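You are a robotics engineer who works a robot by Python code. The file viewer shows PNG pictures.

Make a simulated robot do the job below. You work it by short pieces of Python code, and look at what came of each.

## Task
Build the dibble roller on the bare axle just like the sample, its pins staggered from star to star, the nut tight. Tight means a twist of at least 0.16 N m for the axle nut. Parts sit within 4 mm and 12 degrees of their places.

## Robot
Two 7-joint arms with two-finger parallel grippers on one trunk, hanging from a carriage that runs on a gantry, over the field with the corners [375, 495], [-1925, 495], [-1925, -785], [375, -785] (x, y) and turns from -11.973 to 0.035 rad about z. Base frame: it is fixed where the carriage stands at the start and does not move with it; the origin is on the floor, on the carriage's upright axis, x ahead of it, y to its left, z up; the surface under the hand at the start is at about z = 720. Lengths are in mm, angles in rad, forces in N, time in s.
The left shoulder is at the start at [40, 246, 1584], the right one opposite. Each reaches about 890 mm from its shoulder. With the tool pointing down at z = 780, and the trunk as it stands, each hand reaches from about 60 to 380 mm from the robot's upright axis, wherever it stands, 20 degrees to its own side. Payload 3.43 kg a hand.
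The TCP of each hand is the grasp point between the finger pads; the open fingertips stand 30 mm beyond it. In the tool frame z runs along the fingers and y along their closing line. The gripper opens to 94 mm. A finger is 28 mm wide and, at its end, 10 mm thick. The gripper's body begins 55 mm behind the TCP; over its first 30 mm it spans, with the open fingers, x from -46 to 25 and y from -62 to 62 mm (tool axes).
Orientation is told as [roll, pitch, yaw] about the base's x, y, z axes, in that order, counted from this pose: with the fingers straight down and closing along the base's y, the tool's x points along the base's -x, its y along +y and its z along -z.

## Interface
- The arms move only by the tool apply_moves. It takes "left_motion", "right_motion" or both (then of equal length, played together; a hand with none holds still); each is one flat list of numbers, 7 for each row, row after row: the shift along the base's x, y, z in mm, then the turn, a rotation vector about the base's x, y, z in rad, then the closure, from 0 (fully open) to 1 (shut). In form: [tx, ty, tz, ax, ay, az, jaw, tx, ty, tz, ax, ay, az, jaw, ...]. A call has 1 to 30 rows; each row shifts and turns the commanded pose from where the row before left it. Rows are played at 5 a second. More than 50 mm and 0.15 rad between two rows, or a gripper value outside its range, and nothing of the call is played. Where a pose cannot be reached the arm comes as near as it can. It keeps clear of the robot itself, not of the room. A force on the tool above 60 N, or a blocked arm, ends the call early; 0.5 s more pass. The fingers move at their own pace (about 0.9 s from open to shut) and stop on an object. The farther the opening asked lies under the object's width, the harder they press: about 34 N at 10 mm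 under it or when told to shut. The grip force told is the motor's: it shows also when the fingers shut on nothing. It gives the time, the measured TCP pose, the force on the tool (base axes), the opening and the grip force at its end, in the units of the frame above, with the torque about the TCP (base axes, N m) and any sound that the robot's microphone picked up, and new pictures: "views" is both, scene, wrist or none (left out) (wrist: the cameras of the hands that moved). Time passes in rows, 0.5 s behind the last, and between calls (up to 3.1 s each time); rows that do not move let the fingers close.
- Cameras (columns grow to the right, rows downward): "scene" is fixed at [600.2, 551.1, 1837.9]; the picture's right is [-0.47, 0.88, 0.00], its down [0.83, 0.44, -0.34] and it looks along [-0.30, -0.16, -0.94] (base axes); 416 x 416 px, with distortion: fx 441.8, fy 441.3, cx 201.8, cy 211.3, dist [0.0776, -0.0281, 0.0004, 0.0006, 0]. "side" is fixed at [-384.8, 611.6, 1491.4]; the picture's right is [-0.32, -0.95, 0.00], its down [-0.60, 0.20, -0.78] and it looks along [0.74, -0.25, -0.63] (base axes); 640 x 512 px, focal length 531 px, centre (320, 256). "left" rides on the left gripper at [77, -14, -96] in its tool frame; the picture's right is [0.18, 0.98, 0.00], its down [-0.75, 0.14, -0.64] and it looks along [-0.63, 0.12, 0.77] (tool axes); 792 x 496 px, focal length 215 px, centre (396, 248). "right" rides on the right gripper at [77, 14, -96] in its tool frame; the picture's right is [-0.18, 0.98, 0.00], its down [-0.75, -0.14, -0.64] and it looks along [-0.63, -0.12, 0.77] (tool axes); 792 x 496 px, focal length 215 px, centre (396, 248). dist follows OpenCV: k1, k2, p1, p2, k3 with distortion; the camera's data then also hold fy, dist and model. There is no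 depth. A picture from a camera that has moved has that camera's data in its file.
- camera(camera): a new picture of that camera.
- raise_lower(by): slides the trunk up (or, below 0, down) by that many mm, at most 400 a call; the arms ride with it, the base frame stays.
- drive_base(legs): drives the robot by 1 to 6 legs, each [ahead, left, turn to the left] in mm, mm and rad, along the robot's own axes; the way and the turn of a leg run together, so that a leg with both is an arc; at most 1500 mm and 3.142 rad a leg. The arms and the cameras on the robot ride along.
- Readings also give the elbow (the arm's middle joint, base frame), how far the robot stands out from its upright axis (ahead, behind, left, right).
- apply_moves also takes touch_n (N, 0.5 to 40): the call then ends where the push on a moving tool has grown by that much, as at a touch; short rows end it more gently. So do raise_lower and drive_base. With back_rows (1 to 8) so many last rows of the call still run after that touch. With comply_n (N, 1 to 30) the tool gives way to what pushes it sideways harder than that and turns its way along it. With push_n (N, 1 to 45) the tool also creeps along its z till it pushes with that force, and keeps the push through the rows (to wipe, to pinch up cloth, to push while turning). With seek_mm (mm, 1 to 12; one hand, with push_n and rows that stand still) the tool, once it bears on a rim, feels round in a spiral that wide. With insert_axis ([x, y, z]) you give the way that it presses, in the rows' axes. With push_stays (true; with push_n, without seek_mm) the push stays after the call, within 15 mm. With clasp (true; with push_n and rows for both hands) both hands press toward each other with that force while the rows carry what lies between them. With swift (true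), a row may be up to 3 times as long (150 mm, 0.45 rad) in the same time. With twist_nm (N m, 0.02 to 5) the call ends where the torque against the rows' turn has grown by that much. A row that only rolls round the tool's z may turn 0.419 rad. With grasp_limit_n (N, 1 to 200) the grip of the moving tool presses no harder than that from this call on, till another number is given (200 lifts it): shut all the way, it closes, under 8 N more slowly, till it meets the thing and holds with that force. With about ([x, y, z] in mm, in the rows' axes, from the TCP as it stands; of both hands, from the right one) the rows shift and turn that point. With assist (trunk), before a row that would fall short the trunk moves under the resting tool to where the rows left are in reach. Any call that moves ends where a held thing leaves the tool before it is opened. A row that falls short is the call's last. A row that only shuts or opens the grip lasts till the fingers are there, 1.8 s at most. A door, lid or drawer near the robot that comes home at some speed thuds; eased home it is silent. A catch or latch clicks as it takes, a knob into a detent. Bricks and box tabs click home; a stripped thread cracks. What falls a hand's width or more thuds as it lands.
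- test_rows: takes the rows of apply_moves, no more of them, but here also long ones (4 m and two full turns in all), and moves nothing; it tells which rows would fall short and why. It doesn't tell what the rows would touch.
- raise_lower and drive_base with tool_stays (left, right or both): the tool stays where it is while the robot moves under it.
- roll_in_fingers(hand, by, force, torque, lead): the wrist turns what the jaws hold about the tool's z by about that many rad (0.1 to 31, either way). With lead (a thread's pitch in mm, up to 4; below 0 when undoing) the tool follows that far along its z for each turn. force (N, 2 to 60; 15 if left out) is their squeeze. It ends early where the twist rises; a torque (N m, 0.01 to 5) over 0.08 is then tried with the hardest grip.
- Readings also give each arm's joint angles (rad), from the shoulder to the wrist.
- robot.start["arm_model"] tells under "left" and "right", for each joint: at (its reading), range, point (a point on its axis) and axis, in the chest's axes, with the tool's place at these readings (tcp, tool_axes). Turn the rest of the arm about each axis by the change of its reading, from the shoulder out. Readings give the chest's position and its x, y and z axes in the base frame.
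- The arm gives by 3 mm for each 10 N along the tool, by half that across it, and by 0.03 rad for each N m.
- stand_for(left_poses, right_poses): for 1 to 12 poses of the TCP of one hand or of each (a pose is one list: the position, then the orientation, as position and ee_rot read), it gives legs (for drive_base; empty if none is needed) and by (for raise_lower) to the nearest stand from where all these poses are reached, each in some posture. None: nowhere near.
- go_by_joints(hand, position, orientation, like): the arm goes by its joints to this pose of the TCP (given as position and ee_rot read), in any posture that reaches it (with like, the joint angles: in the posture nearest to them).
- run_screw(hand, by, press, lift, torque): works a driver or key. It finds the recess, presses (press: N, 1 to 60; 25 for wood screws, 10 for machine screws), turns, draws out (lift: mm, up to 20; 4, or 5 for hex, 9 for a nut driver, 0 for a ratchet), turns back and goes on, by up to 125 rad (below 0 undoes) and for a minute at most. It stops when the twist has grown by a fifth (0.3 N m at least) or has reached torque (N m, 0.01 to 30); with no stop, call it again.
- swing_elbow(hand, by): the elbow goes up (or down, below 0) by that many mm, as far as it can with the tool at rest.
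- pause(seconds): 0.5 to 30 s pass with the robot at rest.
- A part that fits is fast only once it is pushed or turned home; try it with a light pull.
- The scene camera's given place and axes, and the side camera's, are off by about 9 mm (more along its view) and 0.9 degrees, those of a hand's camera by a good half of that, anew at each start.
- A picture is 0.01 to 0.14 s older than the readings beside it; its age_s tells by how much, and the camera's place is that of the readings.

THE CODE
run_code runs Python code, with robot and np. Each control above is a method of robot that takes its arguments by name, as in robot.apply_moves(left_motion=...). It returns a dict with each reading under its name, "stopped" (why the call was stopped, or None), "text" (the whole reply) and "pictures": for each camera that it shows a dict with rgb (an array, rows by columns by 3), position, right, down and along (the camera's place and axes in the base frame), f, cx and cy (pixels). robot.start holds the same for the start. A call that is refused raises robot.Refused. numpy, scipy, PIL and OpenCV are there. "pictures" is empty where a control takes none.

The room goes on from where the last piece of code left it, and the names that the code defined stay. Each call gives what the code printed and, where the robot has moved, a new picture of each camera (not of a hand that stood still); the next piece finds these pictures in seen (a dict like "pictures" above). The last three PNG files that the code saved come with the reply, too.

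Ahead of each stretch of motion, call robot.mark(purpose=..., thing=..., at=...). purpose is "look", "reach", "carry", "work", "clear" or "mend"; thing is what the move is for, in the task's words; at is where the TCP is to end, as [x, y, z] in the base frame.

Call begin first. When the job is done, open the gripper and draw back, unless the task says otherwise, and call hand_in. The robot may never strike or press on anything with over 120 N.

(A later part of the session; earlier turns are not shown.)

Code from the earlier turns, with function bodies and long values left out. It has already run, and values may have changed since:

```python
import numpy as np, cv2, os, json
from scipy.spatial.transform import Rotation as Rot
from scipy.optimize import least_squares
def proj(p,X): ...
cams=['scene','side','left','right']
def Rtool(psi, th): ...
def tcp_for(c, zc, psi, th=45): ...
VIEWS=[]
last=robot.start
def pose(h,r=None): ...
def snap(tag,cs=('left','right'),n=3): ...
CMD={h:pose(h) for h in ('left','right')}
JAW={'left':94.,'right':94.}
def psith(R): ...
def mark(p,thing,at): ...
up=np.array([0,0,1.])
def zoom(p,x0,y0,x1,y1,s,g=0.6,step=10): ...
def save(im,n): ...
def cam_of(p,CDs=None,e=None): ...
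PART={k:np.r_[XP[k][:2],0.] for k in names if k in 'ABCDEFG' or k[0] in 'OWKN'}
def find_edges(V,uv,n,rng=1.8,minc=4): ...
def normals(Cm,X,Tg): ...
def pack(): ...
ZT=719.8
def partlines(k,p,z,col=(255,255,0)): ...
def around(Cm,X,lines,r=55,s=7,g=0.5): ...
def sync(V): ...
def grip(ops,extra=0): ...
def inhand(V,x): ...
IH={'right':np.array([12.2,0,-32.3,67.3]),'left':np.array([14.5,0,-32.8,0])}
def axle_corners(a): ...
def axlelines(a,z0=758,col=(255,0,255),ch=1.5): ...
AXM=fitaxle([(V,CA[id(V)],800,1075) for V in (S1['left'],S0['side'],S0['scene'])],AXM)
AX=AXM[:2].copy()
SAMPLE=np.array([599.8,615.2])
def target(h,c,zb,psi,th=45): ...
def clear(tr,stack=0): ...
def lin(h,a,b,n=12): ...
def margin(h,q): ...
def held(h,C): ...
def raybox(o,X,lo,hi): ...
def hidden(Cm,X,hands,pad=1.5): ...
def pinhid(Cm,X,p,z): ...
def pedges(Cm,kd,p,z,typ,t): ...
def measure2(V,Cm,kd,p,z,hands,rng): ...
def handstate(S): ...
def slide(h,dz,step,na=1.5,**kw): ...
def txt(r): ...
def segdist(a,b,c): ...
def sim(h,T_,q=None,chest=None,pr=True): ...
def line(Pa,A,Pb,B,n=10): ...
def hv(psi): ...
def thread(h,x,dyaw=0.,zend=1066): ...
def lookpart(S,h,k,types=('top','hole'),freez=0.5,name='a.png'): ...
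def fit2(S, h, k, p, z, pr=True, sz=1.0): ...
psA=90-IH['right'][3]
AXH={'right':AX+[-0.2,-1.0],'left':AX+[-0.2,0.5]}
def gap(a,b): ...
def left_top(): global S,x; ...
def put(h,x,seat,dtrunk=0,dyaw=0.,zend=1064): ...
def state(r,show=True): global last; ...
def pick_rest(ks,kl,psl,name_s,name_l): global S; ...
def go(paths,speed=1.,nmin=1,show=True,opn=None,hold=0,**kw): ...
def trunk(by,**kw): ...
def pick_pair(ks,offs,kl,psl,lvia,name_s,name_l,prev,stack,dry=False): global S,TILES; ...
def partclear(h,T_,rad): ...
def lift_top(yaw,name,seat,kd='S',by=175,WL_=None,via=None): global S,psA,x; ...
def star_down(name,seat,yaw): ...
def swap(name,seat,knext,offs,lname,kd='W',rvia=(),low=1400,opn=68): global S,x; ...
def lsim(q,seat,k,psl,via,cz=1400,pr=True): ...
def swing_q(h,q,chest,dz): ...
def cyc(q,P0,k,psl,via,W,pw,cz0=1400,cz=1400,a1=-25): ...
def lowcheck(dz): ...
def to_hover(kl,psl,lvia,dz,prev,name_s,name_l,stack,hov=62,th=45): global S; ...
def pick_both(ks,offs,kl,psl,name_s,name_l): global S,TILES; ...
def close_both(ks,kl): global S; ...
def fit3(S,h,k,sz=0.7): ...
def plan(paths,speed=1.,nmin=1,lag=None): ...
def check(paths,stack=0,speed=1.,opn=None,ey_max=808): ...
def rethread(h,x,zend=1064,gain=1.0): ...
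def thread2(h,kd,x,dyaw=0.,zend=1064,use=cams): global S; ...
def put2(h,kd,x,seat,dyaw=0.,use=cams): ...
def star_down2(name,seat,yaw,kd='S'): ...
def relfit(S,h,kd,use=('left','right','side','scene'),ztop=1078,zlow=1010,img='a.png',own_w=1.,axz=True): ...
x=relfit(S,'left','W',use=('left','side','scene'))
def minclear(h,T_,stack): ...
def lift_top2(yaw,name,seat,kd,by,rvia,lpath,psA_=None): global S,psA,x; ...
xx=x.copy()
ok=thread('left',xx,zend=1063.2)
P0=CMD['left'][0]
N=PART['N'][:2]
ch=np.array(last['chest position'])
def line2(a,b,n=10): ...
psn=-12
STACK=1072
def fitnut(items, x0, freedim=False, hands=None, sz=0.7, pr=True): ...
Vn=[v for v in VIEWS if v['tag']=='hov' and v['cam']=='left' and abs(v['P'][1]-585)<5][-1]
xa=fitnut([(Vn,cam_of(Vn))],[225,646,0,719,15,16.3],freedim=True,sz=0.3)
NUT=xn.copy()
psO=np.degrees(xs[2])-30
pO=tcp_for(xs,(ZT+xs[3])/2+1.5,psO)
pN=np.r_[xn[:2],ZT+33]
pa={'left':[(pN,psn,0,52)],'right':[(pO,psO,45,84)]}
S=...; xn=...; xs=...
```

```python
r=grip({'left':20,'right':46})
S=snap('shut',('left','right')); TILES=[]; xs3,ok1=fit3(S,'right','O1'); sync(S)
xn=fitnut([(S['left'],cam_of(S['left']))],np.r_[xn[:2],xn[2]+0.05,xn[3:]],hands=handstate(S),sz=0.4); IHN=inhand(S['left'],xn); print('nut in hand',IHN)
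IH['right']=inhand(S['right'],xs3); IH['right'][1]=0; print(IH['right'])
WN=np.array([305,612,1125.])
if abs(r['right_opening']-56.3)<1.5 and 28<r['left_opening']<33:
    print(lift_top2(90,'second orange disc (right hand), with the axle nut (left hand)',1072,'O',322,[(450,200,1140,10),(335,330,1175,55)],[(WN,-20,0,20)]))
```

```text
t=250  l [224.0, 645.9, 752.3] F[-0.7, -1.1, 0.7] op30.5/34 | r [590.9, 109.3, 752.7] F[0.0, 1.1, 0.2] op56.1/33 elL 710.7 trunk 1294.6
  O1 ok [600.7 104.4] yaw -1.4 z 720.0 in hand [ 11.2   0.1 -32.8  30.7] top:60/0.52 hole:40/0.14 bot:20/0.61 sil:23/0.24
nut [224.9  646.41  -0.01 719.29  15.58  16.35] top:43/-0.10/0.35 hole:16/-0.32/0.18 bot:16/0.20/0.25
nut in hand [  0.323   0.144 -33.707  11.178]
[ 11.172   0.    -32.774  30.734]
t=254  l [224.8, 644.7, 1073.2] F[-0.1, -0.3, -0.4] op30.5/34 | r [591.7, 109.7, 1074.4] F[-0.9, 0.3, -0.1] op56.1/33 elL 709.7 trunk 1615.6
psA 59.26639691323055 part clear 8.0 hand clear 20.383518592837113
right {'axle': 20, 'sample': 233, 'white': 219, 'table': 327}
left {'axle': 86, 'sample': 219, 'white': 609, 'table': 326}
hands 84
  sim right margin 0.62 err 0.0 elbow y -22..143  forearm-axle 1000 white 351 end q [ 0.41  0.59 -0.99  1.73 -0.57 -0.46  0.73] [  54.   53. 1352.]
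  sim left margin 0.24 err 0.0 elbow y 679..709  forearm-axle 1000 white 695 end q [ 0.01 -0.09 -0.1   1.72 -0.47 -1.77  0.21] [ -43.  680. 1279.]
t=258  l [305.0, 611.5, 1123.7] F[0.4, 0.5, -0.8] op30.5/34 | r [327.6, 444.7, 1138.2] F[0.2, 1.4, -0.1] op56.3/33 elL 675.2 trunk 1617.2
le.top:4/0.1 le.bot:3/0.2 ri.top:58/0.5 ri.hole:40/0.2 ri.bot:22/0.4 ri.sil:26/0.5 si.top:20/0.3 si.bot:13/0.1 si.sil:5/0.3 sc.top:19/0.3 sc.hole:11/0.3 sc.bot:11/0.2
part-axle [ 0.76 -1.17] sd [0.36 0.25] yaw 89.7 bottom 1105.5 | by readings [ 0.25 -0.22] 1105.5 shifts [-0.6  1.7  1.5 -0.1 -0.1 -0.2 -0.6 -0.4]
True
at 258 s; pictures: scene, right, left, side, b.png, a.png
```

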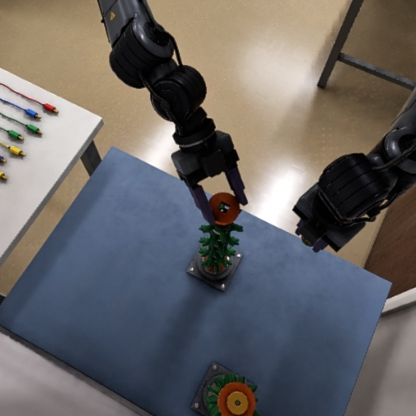

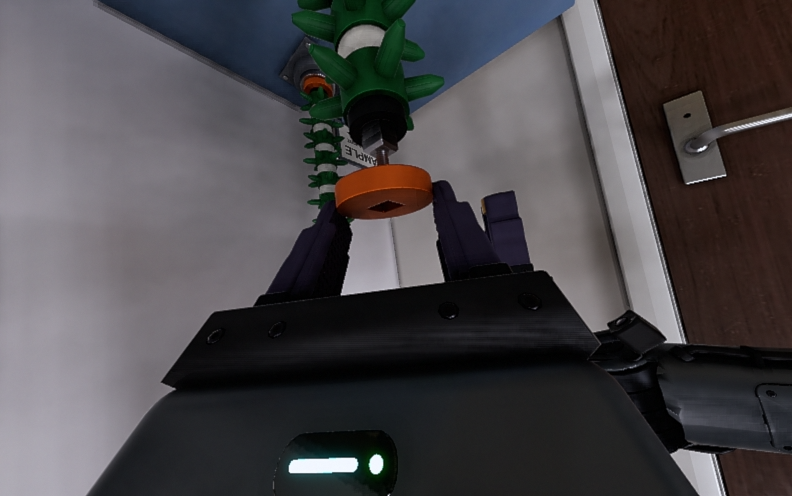

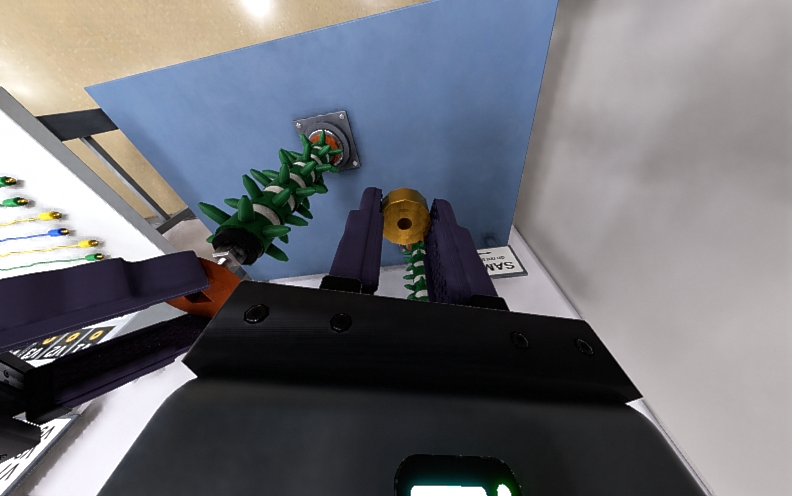

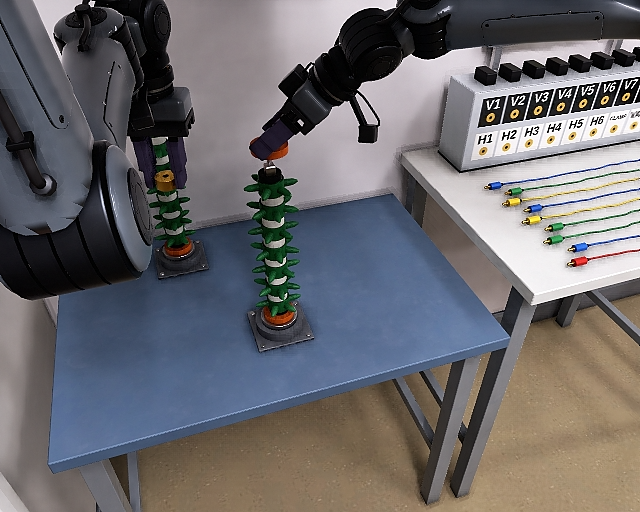

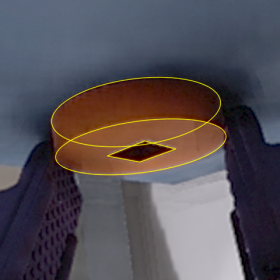

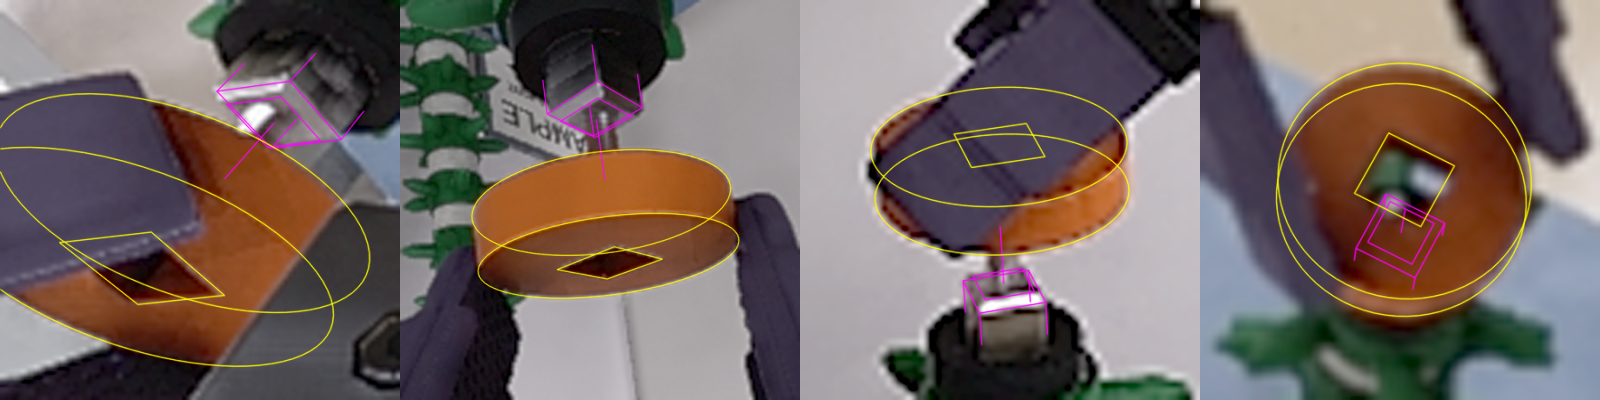

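```python
S2=snap('disc2',('left','right','side','scene'),n=4)
save(np.vstack([S2['right']['rgb'],S2['left']['rgb']]).astype(np.uint8),'b.png')
save(S2['side']['rgb'].astype(np.uint8),'c.png')
_st=STACK; STACK=1062
x2=relfit(S2,'right','O',ztop=1080,zlow=1070)
STACK=_st
print(x2)
```

```text
le.top:4/0.1 le.bot:3/0.1 ri.top:56/0.4 ri.hole:40/0.2 ri.bot:23/0.5 ri.sil:26/0.5 si.top:20/0.3 si.bot:13/0.1 si.sil:5/0.3 sc.top:19/0.3 sc.hole:11/0.3 sc.bot:11/0.2 le.ax2:5/0.7 le.ax0:5/0.4 le.ax1:5/0.4 ri.ax3:6/0.4 ri.ax1:5/0.4 ri.ax2:6/0.5 si.ax2:6/0.2 si.ax0:5/0.3
part-axle [ 1.22 -1.41] sd [0.15 0.15] yaw 89.5 bottom 1105.4 | by readings [ 0.25 -0.22] 1105.5 shifts [-1.4  1.   2.4 -0.1 -0.1 -0.1 -0.3 -0.5]
[ 334.628  452.688    1.563 1105.399]
at 258 s; pictures: b.png, c.png, a.png
```

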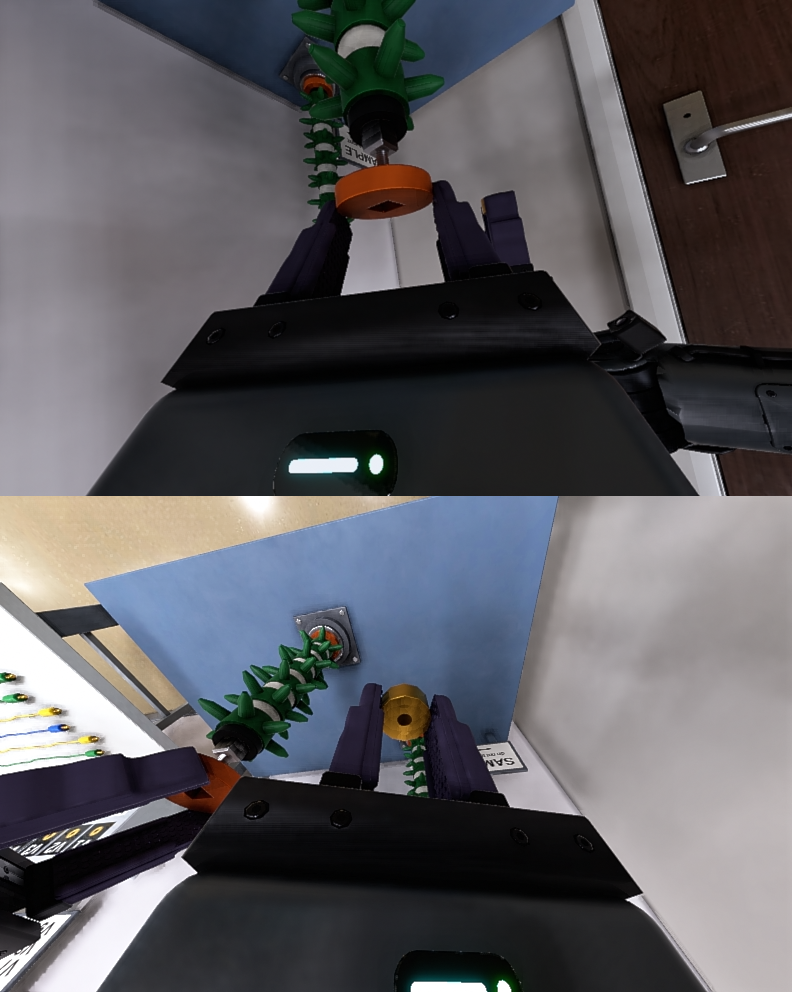

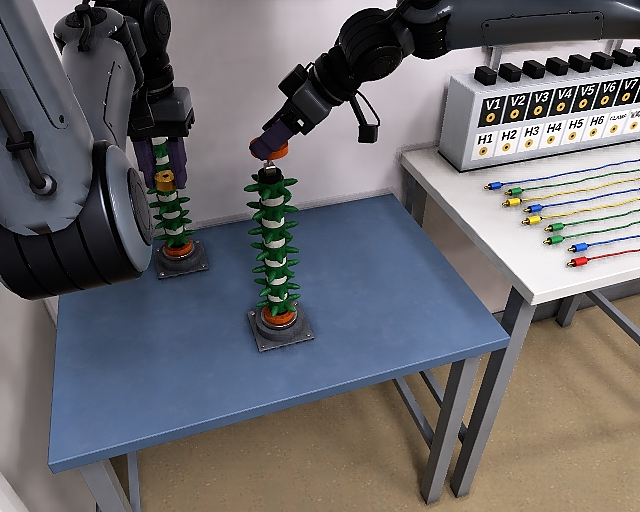

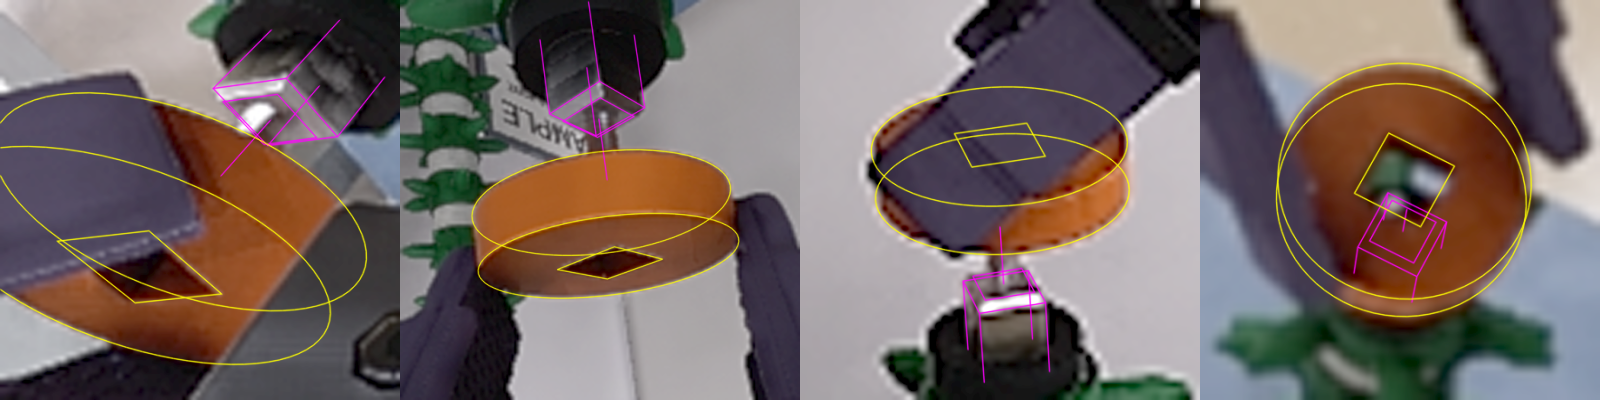

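```python
S=S2; x=x2.copy(); x[:2]=AXM[:2]+[1.1,-1.35]
sync({'right':S['right']}); mark('carry','second orange disc',target('right',AX,1072,psA))
h='right'; dyaw=0.3
d=np.r_[-(x[:2]-AXM[:2]),0]; c=float(np.clip(1-JAW[h]/94,0,1)); dz=1088.0-x[3]; P_,R=CMD[h]
Rw=Rtool(psith(R)[0]+dyaw,45); rv=Rot.from_matrix(Rw@R.T).as_rotvec(); d=d-(Rw-R)@Rtool(0,45).T@IH[h][:3]*[1,1,0]
rows=[np.r_[d*a+up*dz*b,rv*a,c] for a,b in((.55,.2),(.45,.35),(0,.3),(0,.15))]
r=state(robot.apply_moves(**{h+'_motion':[float(v) for v in np.ravel(rows)]},touch_n=5)); txt(r)
S=snap('mid',cams); sync({h:S[h]})
STACK=1060; x=relfit(S,h,'O',ztop=1080,zlow=1072); STACK=1072
```

```text
t=259  l [304.4, 611.0, 1125.0] F[0.6, 0.4, -1.4] op30.5/34 | r [326.5, 445.2, 1120.7] F[0.3, 0.0, -0.3] op56.3/32 elL 679.6 trunk 1617.2
le.top:6/0.1 le.hole:2/0.4 le.bot:11/0.2 ri.top:57/0.5 ri.hole:40/0.2 ri.bot:23/0.4 ri.sil:26/0.6 si.top:19/0.2 si.bot:12/0.2 si.sil:5/0.3 sc.top:20/0.3 sc.hole:12/0.2 sc.bot:11/0.3 ri.ax2:5/0.3
part-axle [ 0.24 -0.1 ] sd [0.16 0.16] yaw 90.2 bottom 1088.8 | by readings [-0.87  0.91] 1088.3 shifts [-1.7 -0.7  2.5 -1.1 -0.1 -0.2 -0.2 -0.3]
at 259 s; pictures: scene, right, side, a.png
```

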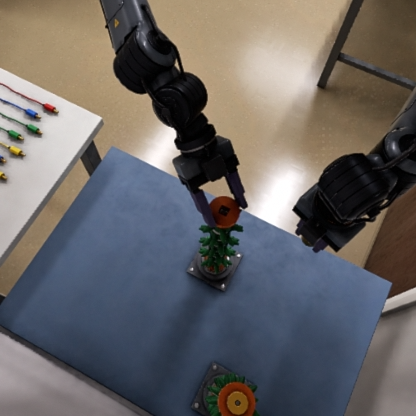

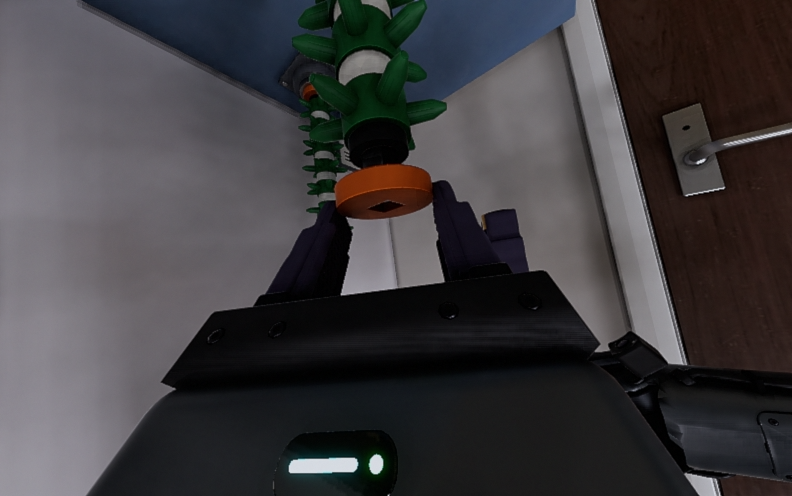

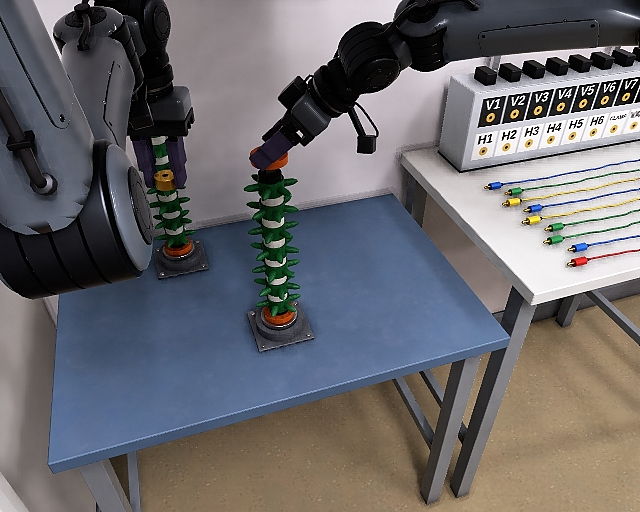

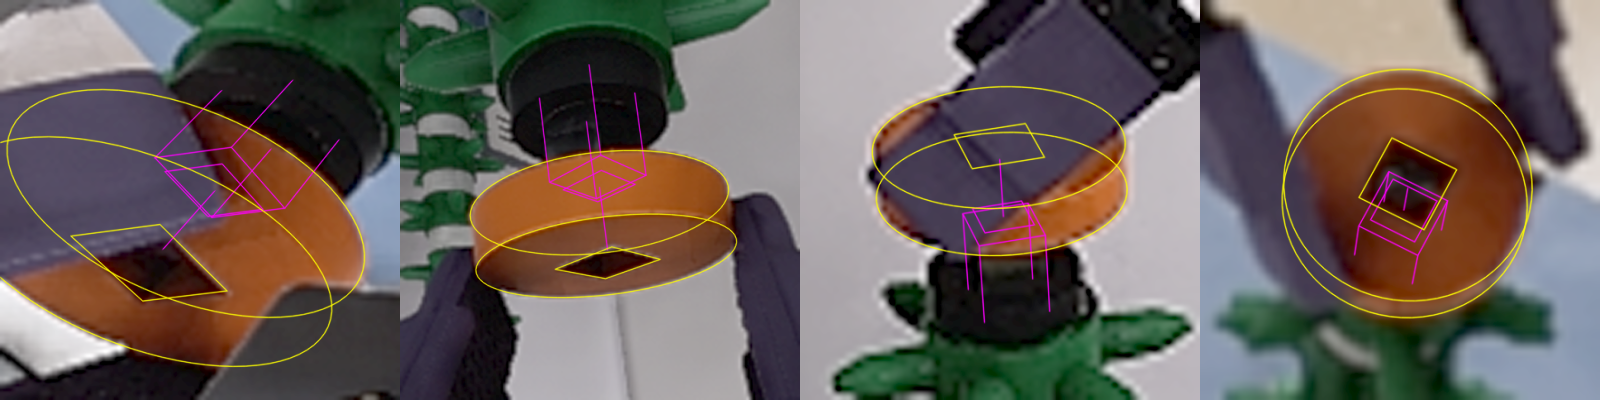

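```python
h='right'; e=x[:2]-AXM[:2]; d=np.r_[-e*0.7,0]; zend=1072.6; dz=zend-1088.5; P_,R=CMD[h]
rows=[np.r_[d+up*-3,0,0,0,c]]+[np.r_[up*(dz+3)/3,0,0,0,c]]*3
r=state(robot.apply_moves(**{h+'_motion':[float(v) for v in np.ravel(rows)]},touch_n=5)); txt(r)
CMD[h]=pose(h) if r['stopped'] else (P_+d+up*dz,R)
print('bottom',pose(h)[0][2]+IH[h][2])
S=snap('discdown',cams)
C=cam_of(S['side']); save(zoom(S['side']['rgb'].astype(np.uint8),*[int(v) for v in proj(C,np.array([[AX[0],AX[1],1075]]))[0]],40,8) if False else around(C,np.r_[AX,1075],[],r=40,s=8,g=0.6),'a.png')
```

```text
t=260  l [304.3, 611.0, 1125.0] F[-0.7, 0.7, -1.5] op30.5/34 | r [327.6, 443.9, 1104.0] F[-0.1, 0.5, 0.0] op56.3/33 elL 679.6 trunk 1617.2
bottom 1071.2258711956456
at 260 s; pictures: scene, right, side, a.png
```

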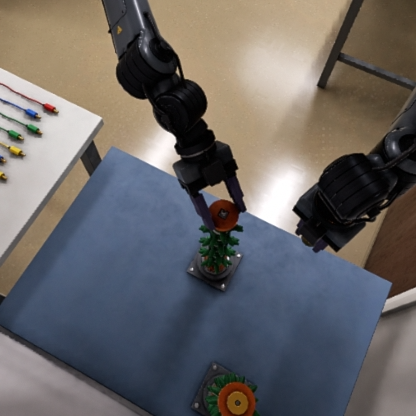

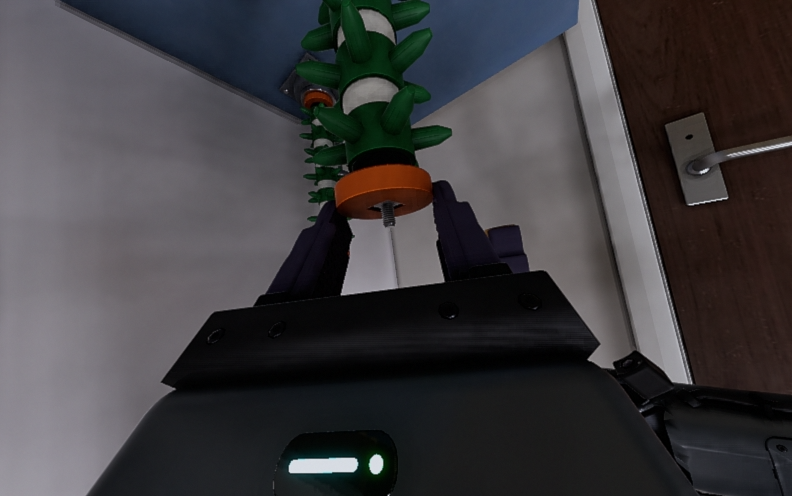

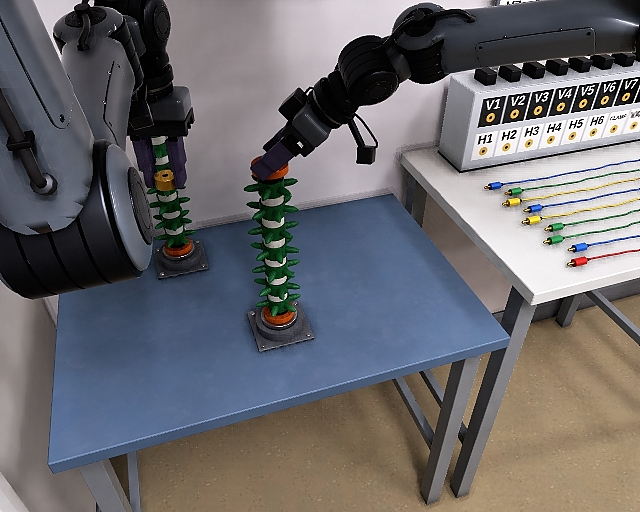

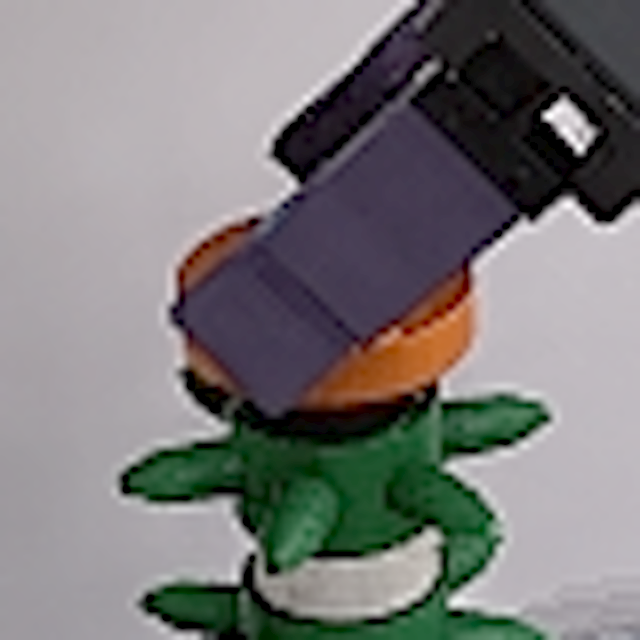

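```python
sync({'right':S['right'],'left':S['left']})
PR=CMD['right'][0].copy(); PL=CMD['left'][0].copy(); print(PR,PL,psith(CMD['left'][1]))
psN=-20.
a=np.radians(psN); off=np.array([IHN[0]*np.cos(a)-IHN[1]*np.sin(a),IHN[0]*np.sin(a)+IHN[1]*np.cos(a)])
PN=np.r_[AXH['left']-off,1103.5-IHN[2]]; print(PN)
PRe=PR-hv(psA)*140+up*0
paths={'right':[(PR-hv(psA)*50+up*22,psA,45,80),(PRe+up*10,psA,48,80)],
       'left':[(np.r_[PL[:2]+(PN[:2]-PL[:2])*0.4,1150],psN,0,20),(np.r_[PN[:2],1152],psN,0,20),(PN,psN,0,20)]}
LAG={'left':2}
print(check(paths,stack=1062,opn={'right':80}))
m,e,tr=plan(paths,0.8); print(len(tr['left'])); 
for a_,b_ in zip(tr['left'],tr['right']): print(a_[0].round(),b_[0].round(),round(gap(a_,b_)))
# clearance while rolling
for ps in range(-140,101,20): print(ps,round(gap((np.r_[AX,1118],Rtool(ps,0),45),tr['right'][-1])),end='; ')
```

```text
[ 327.698  444.504 1104.514] [ 304.6    610.941 1124.79 ] (np.float64(-20.124093131152005), np.float64(0.23538619856252788))
[ 332.853  454.575 1137.207]
right {'axle': 14, 'sample': 231, 'white': 319, 'table': 356}
left {'axle': 19, 'sample': 220, 'white': 479, 'table': 375}
hands 94
  sim right margin 0.62 err 0.0 elbow y -37..58  forearm-axle 1000 white 389 end q [ 0.16  0.94 -0.94  1.89 -0.36 -0.21  0.63] [ -27.  -38. 1403.]
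  sim left margin 0.20 err 0.0 elbow y 639..680  forearm-axle 1000 white 596 end q [ 0.24 -0.18 -0.44  1.43 -0.36 -1.74  0.47] [  25.  640. 1302.]
True
9
[ 305.  611. 1125.] [ 325.  440. 1106.] 100
[ 305.  611. 1125.] [ 318.  428. 1111.] 111
[ 306.  603. 1128.] [ 308.  411. 1116.] 119
[ 310.  580. 1136.] [ 298.  394. 1118.] 118
[ 316.  548. 1145.] [ 287.  376. 1119.] 109
[ 322.  515. 1150.] [ 277.  359. 1118.] 102
[ 328.  482. 1151.] [ 266.  341. 1117.] 98
[ 332.  458. 1144.] [ 259.  328. 1115.] 98
[ 333.  455. 1137.] [ 256.  324. 1115.] 100
-140 96; -120 105; -100 95; -80 89; -60 90; -40 89; -20 89; 0 90; 20 80; 40 70; 60 70; 80 83; 100 89;
at 260 s; pictures: scene, side
```

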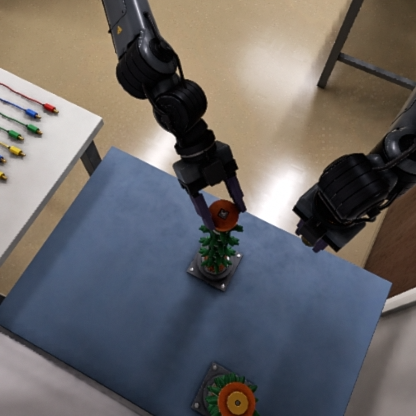

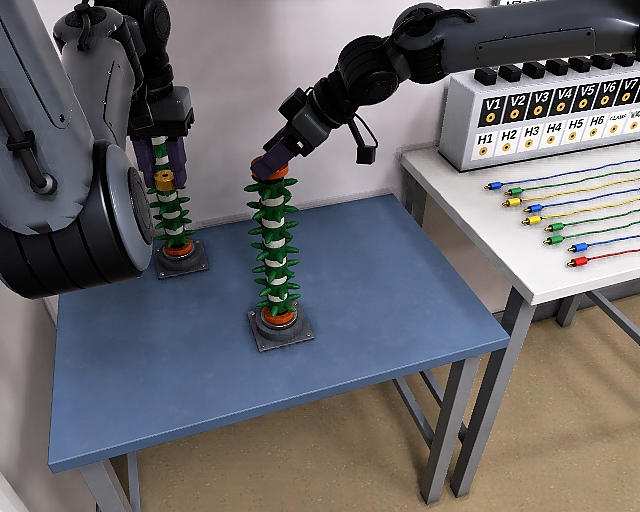

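```python
mark('clear','second orange disc',PRe+up*10)
r=grip({'right':80})
mark('carry','axle nut',np.r_[PN[:2],1131])
r=go(paths,speed=0.8)
S=snap('nutover',cams,n=4)
T_=[]
for c_ in ('left','right','side'):
    C=cam_of(S[c_]); T_.append(cv2.resize(around(C,np.r_[AX,1098],axlelines(AXM,ch=2,z0=1080),r=45 if c_!='left' else 70,s=6,g=0.7),(520,520),interpolation=cv2.INTER_AREA))
save(np.hstack(T_),'a.png')
```

```text
t=261  l [304.4, 610.9, 1125.0] F[-0.9, 0.0, -1.5] op30.5/34 | r [327.6, 443.9, 1104.0] F[0.4, 0.0, 0.4] op79.7/0 elL 679.6 trunk 1617.2
t=264  l [332.6, 454.1, 1138.5] F[-0.6, -0.4, -1.1] op30.5/34 | r [257.4, 325.5, 1114.6] F[-0.6, 0.3, 0.1] op79.7/0 elL 643.0 trunk 1617.2
at 264 s; pictures: scene, right, left, side, a.png
```

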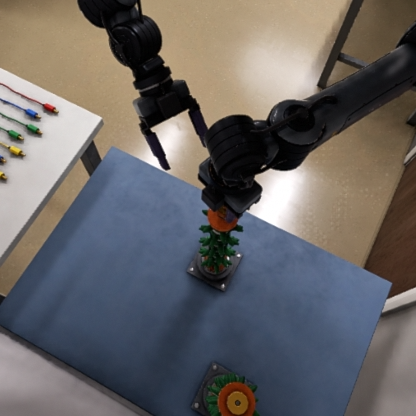

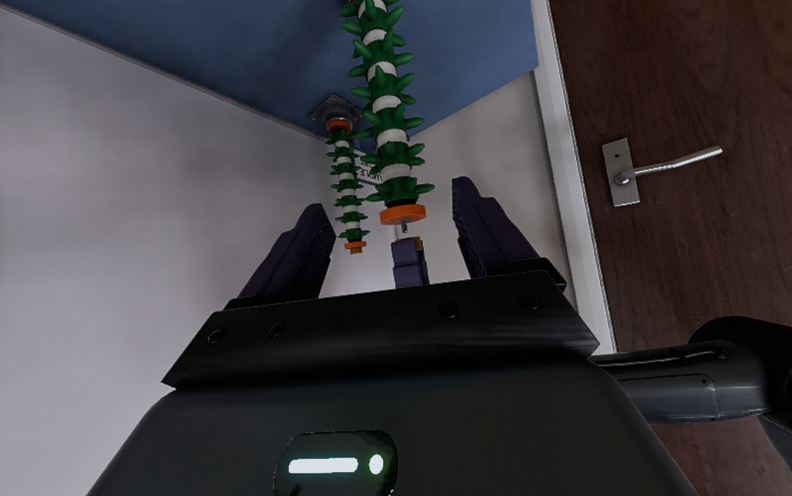

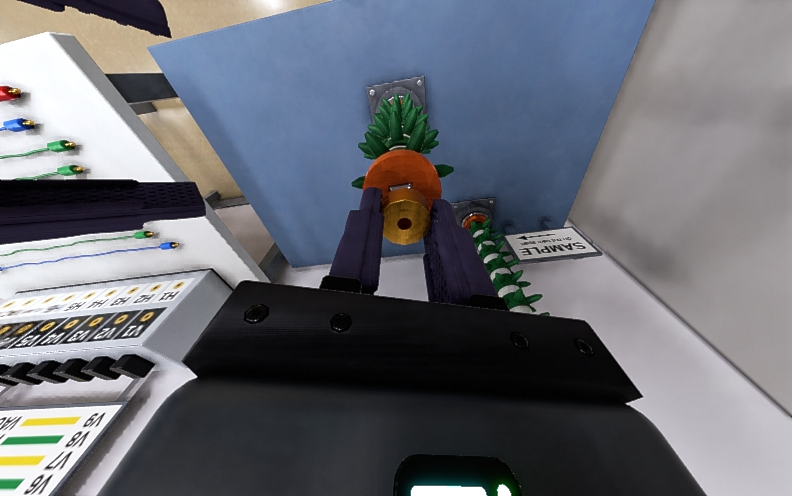

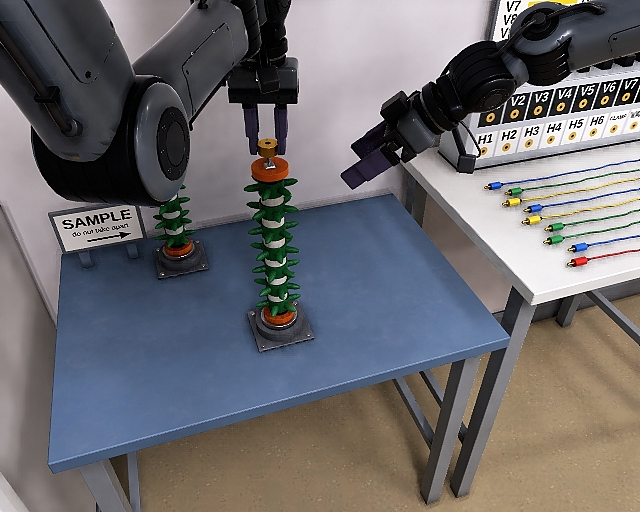

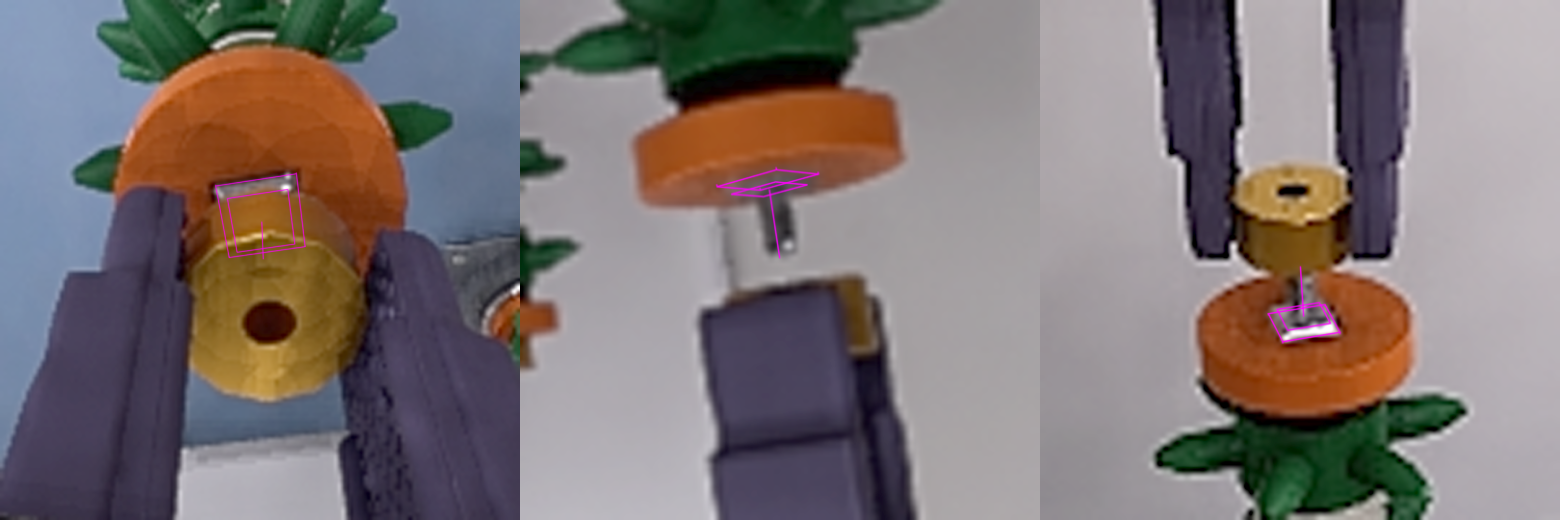

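```python
Cs={c_:cam_of(S[c_]) for c_ in cams}; hands=handstate(S)
Cl=Cs['left']; print('pose',Cl['Pe'],psith(Cl['Re']), 'tool z',Cl['Re'][:,2], 'read',pose('left')[1][:,2])
Rz=Cl['Re']@Rtool(0,0).T; pn=Cl['Pe']+Rz@IHN[:3]; print('nut by readings',pn, pn[:2]-AX)
x0=[pn[0],pn[1],np.radians(IHN[3]+psith(Cl['Re'])[0]),pn[2],15.8,16.35]
xl=fitnut([(S['left'],Cl)],x0,hands=hands,sz=0.2)
Cq=dict(Cs['side']); Cq['cx']-=0.1; Cq['cy']-=0.2
xs=fitnut([(S['side'],Cq)],x0,hands=hands,sz=0.2)
xb=fitnut([(S['left'],Cl),(S['side'],Cq)],x0,hands=hands,sz=0.5)
# disc seen by the same cameras
def fitdisc(c_,C,z=1071.5,sz=0.2):
    y=np.r_[AX,np.pi/2,z]
    for it in range(4):
        M=measure2(S[c_],C,'O',y[:3],y[3],hands,(3,2,1.5,1.3)[it])
        def f(v,raw=False):
            r=[((proj(C,pedges(C,'O',v[:3],v[3],typ,t)[0])-m)*nn).sum(1) for typ,t,m,nn in M]
            if raw: return r
            return np.r_[np.concatenate(r)/0.3,(v-np.r_[AX,np.pi/2,z])/[3,3,.05,sz]]
        y=least_squares(f,y,loss='soft_l1',x_scale='jac').x
    print(c_,'disc',y.round(2),(y[:2]-AX).round(2),[(m[0],len(e),round(e.mean(),2),round(e.std(),2)) for m,e in zip(M,f(y,True))]); return y
dl=fitdisc('left',Cl); ds=fitdisc('side',Cq); dr=fitdisc('right',Cs['right'],sz=1)
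print('nut-disc left',(xl[:2]-dl[:2]).round(2),'side',(xs[:2]-ds[:2]).round(2))
def nutlines(y):
    a=y[2]+np.arange(13)*np.pi/6; t=np.linspace(0,2*np.pi,25)
    return [np.c_[y[0]+y[5]*np.cos(a),y[1]+y[5]*np.sin(a),0*a+y[3]+hh] for hh in (0,y[4])]+[np.c_[y[0]+4.1*np.cos(t),y[1]+4.1*np.sin(t),0*t+y[3]+y[4]]]
```

```text
pose [ 332.561  454.689 1137.59 ] (np.float64(-19.643165662889125), np.float64(0.05890787228808373)) tool z [ 0.001 -0.    -1.   ] read [ 0.001 -0.    -1.   ]
nut by readings [ 332.947  454.708 1103.884] [-0.458  0.608]
nut [ 332.88  454.68   -0.14 1103.85   15.8    16.35] top:37/-0.01/0.49 hole:16/-0.30/0.14 bot:15/0.04/0.41
nut [ 332.15  454.73   -0.27 1103.86   15.8    16.35] top:43/0.07/0.44 hole:16/0.01/0.23 bot:16/0.05/0.38
nut [ 333.15  454.64   -0.13 1103.43   15.8    16.35] top:38/-0.07/0.53 hole:16/-0.32/0.15 bot:15/-0.09/0.41 top:43/0.08/0.45 hole:16/0.00/0.20 bot:16/-0.05/0.56
left disc [ 332.41  453.72    1.54 1072.55] [-1.   -0.38] [('top', 12, np.float64(0.07), np.float64(0.67)), ('hole', 20, np.float64(-0.21), np.float64(0.56)), ('bot', 23, np.float64(-0.07), np.float64(0.42))]
side disc [ 328.35  455.14    1.54 1071.43] [-5.06  1.04] [('top', 54, np.float64(-0.02), np.float64(0.44)), ('hole', 16, np.float64(0.12), np.float64(0.49)), ('bot', 17, np.float64(-0.06), np.float64(0.37)), ('sil', 10, np.float64(0.02), np.float64(0.56))]
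right disc [ 334.93  457.71    1.57 1068.09] [1.52 3.61] [('top', 21, np.float64(-0.01), np.float64(0.22)), ('bot', 24, np.float64(-0.0), np.float64(0.15)), ('sil', 12, np.float64(-0.01), np.float64(0.11))]
nut-disc left [0.47 0.96] side [ 3.8 -0.4]
at 264 s; pictures: none, as the robot has not moved
```

```python
def fitz(V,C,kd,c0,z,free=0.3,hs=None,yaw=np.pi/2):
    y=np.r_[c0,yaw,z]
    for it in range(4):
        M=measure2(V,C,kd,y[:3],y[3],hs or hands,(3,2,1.5,1.3)[it])
        def f(v,raw=False):
            r=[((proj(C,pedges(C,kd,v[:3],v[3],typ,t)[0])-m)*nn).sum(1) for typ,t,m,nn in M]
            if raw: return r
            return np.r_[np.concatenate(r)/0.3,(v-np.r_[c0,yaw,z])/[free,free,.05,5]]
        y=least_squares(f,y,loss='soft_l1',x_scale='jac').x
    print(C['cam'],kd,y.round(2),[(m[0],len(e),round(float(e.mean()),2),round(float(e.std()),2)) for m,e in zip(M,f(y,True))]); return y
ds=fitz(S['side'],Cq,'O',AX,1069.5,0.1); dr=fitz(S['right'],Cs['right'],'O',AX,1069.5,0.2); dl=fitz(S['left'],Cl,'O',AX,1069.5,0.2)
print(SAMPLE)
T_=[]
for c_,C,y in (('left',Cl,dl),('right',Cs['right'],dr),('side',Cq,ds)):
    T_.append(cv2.resize(around(C,np.r_[AX,1085],axlelines(AXM,ch=2,z0=1080)+partlines('O',y[:3],y[3])+[(l,(0,255,255)) for l in nutlines(xb)],r=32 if c_!='left' else 60,s=10,g=0.7),(520,520),interpolation=cv2.INTER_AREA))
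save(np.hstack(T_),'a.png')
print([(i,v['cam'],v['tag']) for i,v in enumerate(VIEWS)][:60], len(VIEWS))
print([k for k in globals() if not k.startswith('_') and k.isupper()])
```

```text
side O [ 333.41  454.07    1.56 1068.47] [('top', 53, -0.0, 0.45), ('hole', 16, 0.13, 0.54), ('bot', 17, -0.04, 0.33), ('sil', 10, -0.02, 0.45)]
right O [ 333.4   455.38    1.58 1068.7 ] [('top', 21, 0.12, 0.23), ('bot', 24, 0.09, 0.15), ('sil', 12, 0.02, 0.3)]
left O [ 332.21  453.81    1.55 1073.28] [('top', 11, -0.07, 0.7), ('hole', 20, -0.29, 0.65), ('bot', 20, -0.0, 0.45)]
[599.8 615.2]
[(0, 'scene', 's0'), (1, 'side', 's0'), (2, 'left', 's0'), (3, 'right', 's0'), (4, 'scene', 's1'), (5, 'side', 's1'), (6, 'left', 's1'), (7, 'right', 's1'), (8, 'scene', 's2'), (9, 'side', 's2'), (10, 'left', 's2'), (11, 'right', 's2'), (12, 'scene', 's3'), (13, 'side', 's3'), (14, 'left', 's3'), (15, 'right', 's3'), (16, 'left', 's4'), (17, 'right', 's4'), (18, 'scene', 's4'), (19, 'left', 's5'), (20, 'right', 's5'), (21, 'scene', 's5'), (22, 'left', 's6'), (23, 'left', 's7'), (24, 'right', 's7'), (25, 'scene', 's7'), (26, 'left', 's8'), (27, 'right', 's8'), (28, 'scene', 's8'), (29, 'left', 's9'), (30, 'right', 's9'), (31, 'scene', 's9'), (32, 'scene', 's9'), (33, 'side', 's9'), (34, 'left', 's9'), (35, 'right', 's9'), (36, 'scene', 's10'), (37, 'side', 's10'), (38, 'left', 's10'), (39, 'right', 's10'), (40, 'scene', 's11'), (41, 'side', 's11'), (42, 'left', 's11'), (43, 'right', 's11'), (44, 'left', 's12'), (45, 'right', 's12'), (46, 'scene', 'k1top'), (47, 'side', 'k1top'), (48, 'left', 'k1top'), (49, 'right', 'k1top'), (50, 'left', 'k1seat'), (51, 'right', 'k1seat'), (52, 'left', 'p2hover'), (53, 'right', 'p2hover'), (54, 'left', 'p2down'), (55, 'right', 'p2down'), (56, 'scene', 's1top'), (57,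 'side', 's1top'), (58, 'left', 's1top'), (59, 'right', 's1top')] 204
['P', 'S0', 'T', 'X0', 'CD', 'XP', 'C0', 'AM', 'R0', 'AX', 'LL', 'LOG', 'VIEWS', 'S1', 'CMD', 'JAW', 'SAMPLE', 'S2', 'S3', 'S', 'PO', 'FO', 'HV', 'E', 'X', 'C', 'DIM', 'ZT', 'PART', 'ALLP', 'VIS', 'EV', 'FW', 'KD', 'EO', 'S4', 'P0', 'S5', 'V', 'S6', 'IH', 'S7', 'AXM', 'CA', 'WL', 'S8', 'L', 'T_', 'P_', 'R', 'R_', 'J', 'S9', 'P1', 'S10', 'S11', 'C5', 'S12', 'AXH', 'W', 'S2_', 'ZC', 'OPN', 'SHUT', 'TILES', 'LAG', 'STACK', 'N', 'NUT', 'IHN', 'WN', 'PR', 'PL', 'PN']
at 264 s; pictures: a.png
```

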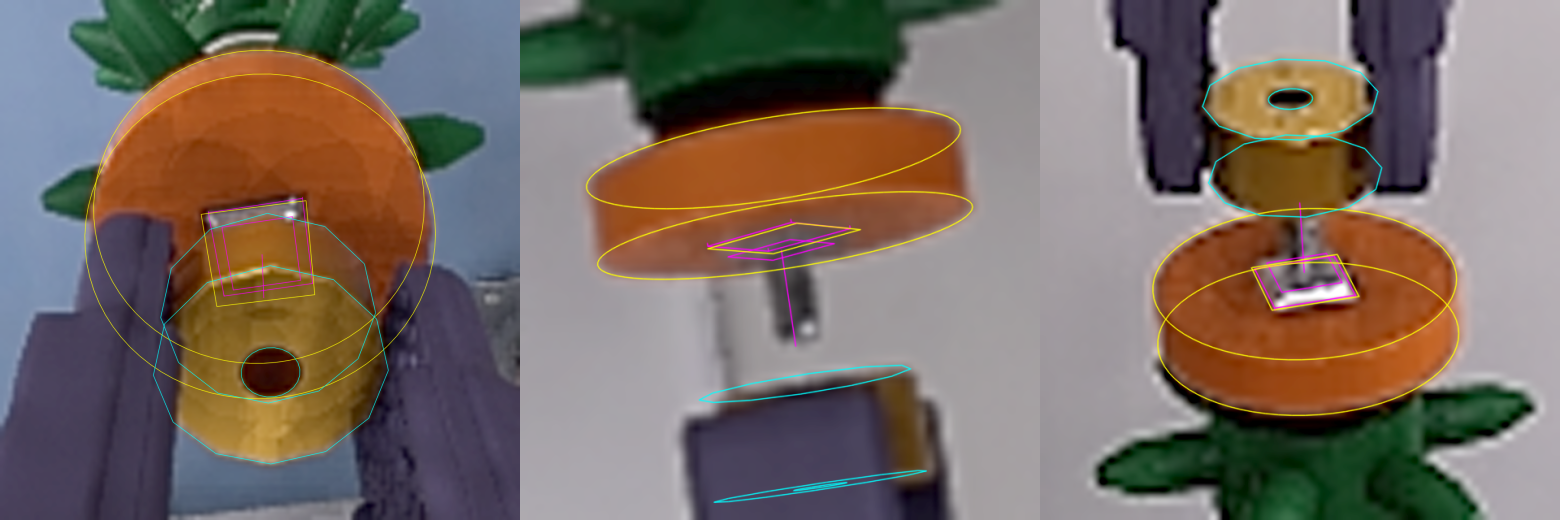

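```python
cand=[]
for i,v in enumerate(VIEWS):
    try: C=cam_of(v)
    except Exception as e: continue
    X=np.array([[*SAMPLE,1085.]]); 
    if (X[0]-C['position'])@C['along']<50: continue
    uv=proj(C,X)[0]; H_,W_=v['rgb'].shape[:2]
    if not(25<uv[0]<W_-25 and 15<uv[1]<H_-15): continue
    u,w=int(uv[0]),int(uv[1]); p=v['rgb'][max(w-14,0):w+14,max(u-20,0):u+20].astype(float)
    o=((p[...,0]>1.7*p[...,1])&(p[...,0]>2.5*p[...,2])&(p[...,0]>70)).sum()
    sc=C['f']/((X[0]-C['position'])@C['along'])
    if o>40: cand.append((i,v['cam'],v['tag'],round(sc,2),int(o),uv.round()))
for c_ in cand: print(c_)
```

```text
(1, 'side', 's0', np.float64(0.54), 481, array([149., 109.]))
(5, 'side', 's1', np.float64(0.54), 447, array([149., 109.]))
(26, 'left', 's8', np.float64(0.63), 485, array([509., 245.]))
(27, 'right', 's8', np.float64(0.5), 90, array([440., 223.]))
(29, 'left', 's9', np.float64(0.63), 430, array([509., 246.]))
(30, 'right', 's9', np.float64(0.5), 100, array([439., 224.]))
(33, 'side', 's9', np.float64(0.54), 54, array([149., 109.]))
(34, 'left', 's9', np.float64(0.63), 449, array([510., 246.]))
(35, 'right', 's9', np.float64(0.5), 90, array([440., 223.]))
(37, 'side', 's10', np.float64(0.54), 58, array([149., 109.]))
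(38, 'left', 's10', np.float64(0.63), 468, array([509., 245.]))
(39, 'right', 's10', np.float64(0.5), 152, array([434., 238.]))
(41, 'side', 's11', np.float64(0.54), 55, array([149., 109.]))
(42, 'left', 's11', np.float64(0.63), 466, array([509., 246.]))
(47, 'side', 'k1top', np.float64(0.54), 167, array([149., 109.]))
(48, 'left', 'k1top', np.float64(0.68), 580, array([572., 245.]))
(59, 'right', 's1top', np.float64(0.49), 200, array([412., 228.]))
(63, 'right', 's1on', np.float64(0.49), 193, array([414., 251.]))
(68, 'left', 'ltop', np.float64(0.69), 571, array([575., 244.]))
(82, 'left', 'ltop', np.float64(0.69), 547, array([574., 245.]))
(86, 'left', 'ltop', np.float64(0.69), 549, array([574., 246.]))
(96, 'left', 'rtop', np.float64(0.57), 254, array([416., 243.]))
(97, 'right', 'rtop', np.float64(0.49), 193, array([413., 228.]))
(100, 'left', 'ltop', np.float64(0.68), 588, array([573., 246.]))
(110, 'left', 'rtop', np.float64(0.57), 280, array([418., 243.]))
(114, 'left', 'ltop', np.float64(0.69), 573, array([574., 243.]))
(115, 'right', 'ltop', np.float64(0.5), 72, array([376., 295.]))
(126, 'left', 'rtop', np.float64(0.57), 272, array([417., 243.]))
(127, 'right', 'rtop', np.float64(0.49), 188, array([412., 228.]))
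(130, 'left', 'rtouch', np.float64(0.57), 275, array([417., 244.]))
(131, 'right', 'rtouch', np.float64(0.49), 197, array([413., 240.]))
(134, 'left', 'ltop', np.float64(0.69), 528, array([574., 245.]))
(136, 'left', 'mid', np.float64(0.69), 526, array([573., 258.]))
(137, 'side', 'mid', np.float64(0.54), 206, array([149., 109.]))
(147, 'left', 'rtop', np.float64(0.57), 248, array([416., 243.]))
(151, 'left', 'mid', np.float64(0.57), 256, array([417., 243.]))
(155, 'left', 'ltop', np.float64(0.68), 551, array([574., 245.]))
(157, 'left', 'mid', np.float64(0.69), 552, array([574., 256.]))
(158, 'side', 'mid', np.float64(0.54), 166, array([149., 109.]))
(168, 'left', 'rtop', np.float64(0.57), 261, array([416., 243.]))
(169, 'right', 'rtop', np.float64(0.49), 203, array([412., 227.]))
(172, 'left', 'mid', np.float64(0.57), 271, array([416., 243.]))
(173, 'right', 'mid', np.float64(0.49), 194, array([414., 235.]))
(176, 'left', 'ltop', np.float64(0.69), 539, array([577., 246.]))
(203, 'right', 'nutover', np.float64(0.39), 128, array([357., 248.]))
at 264 s; pictures: none, as the robot has not moved
```

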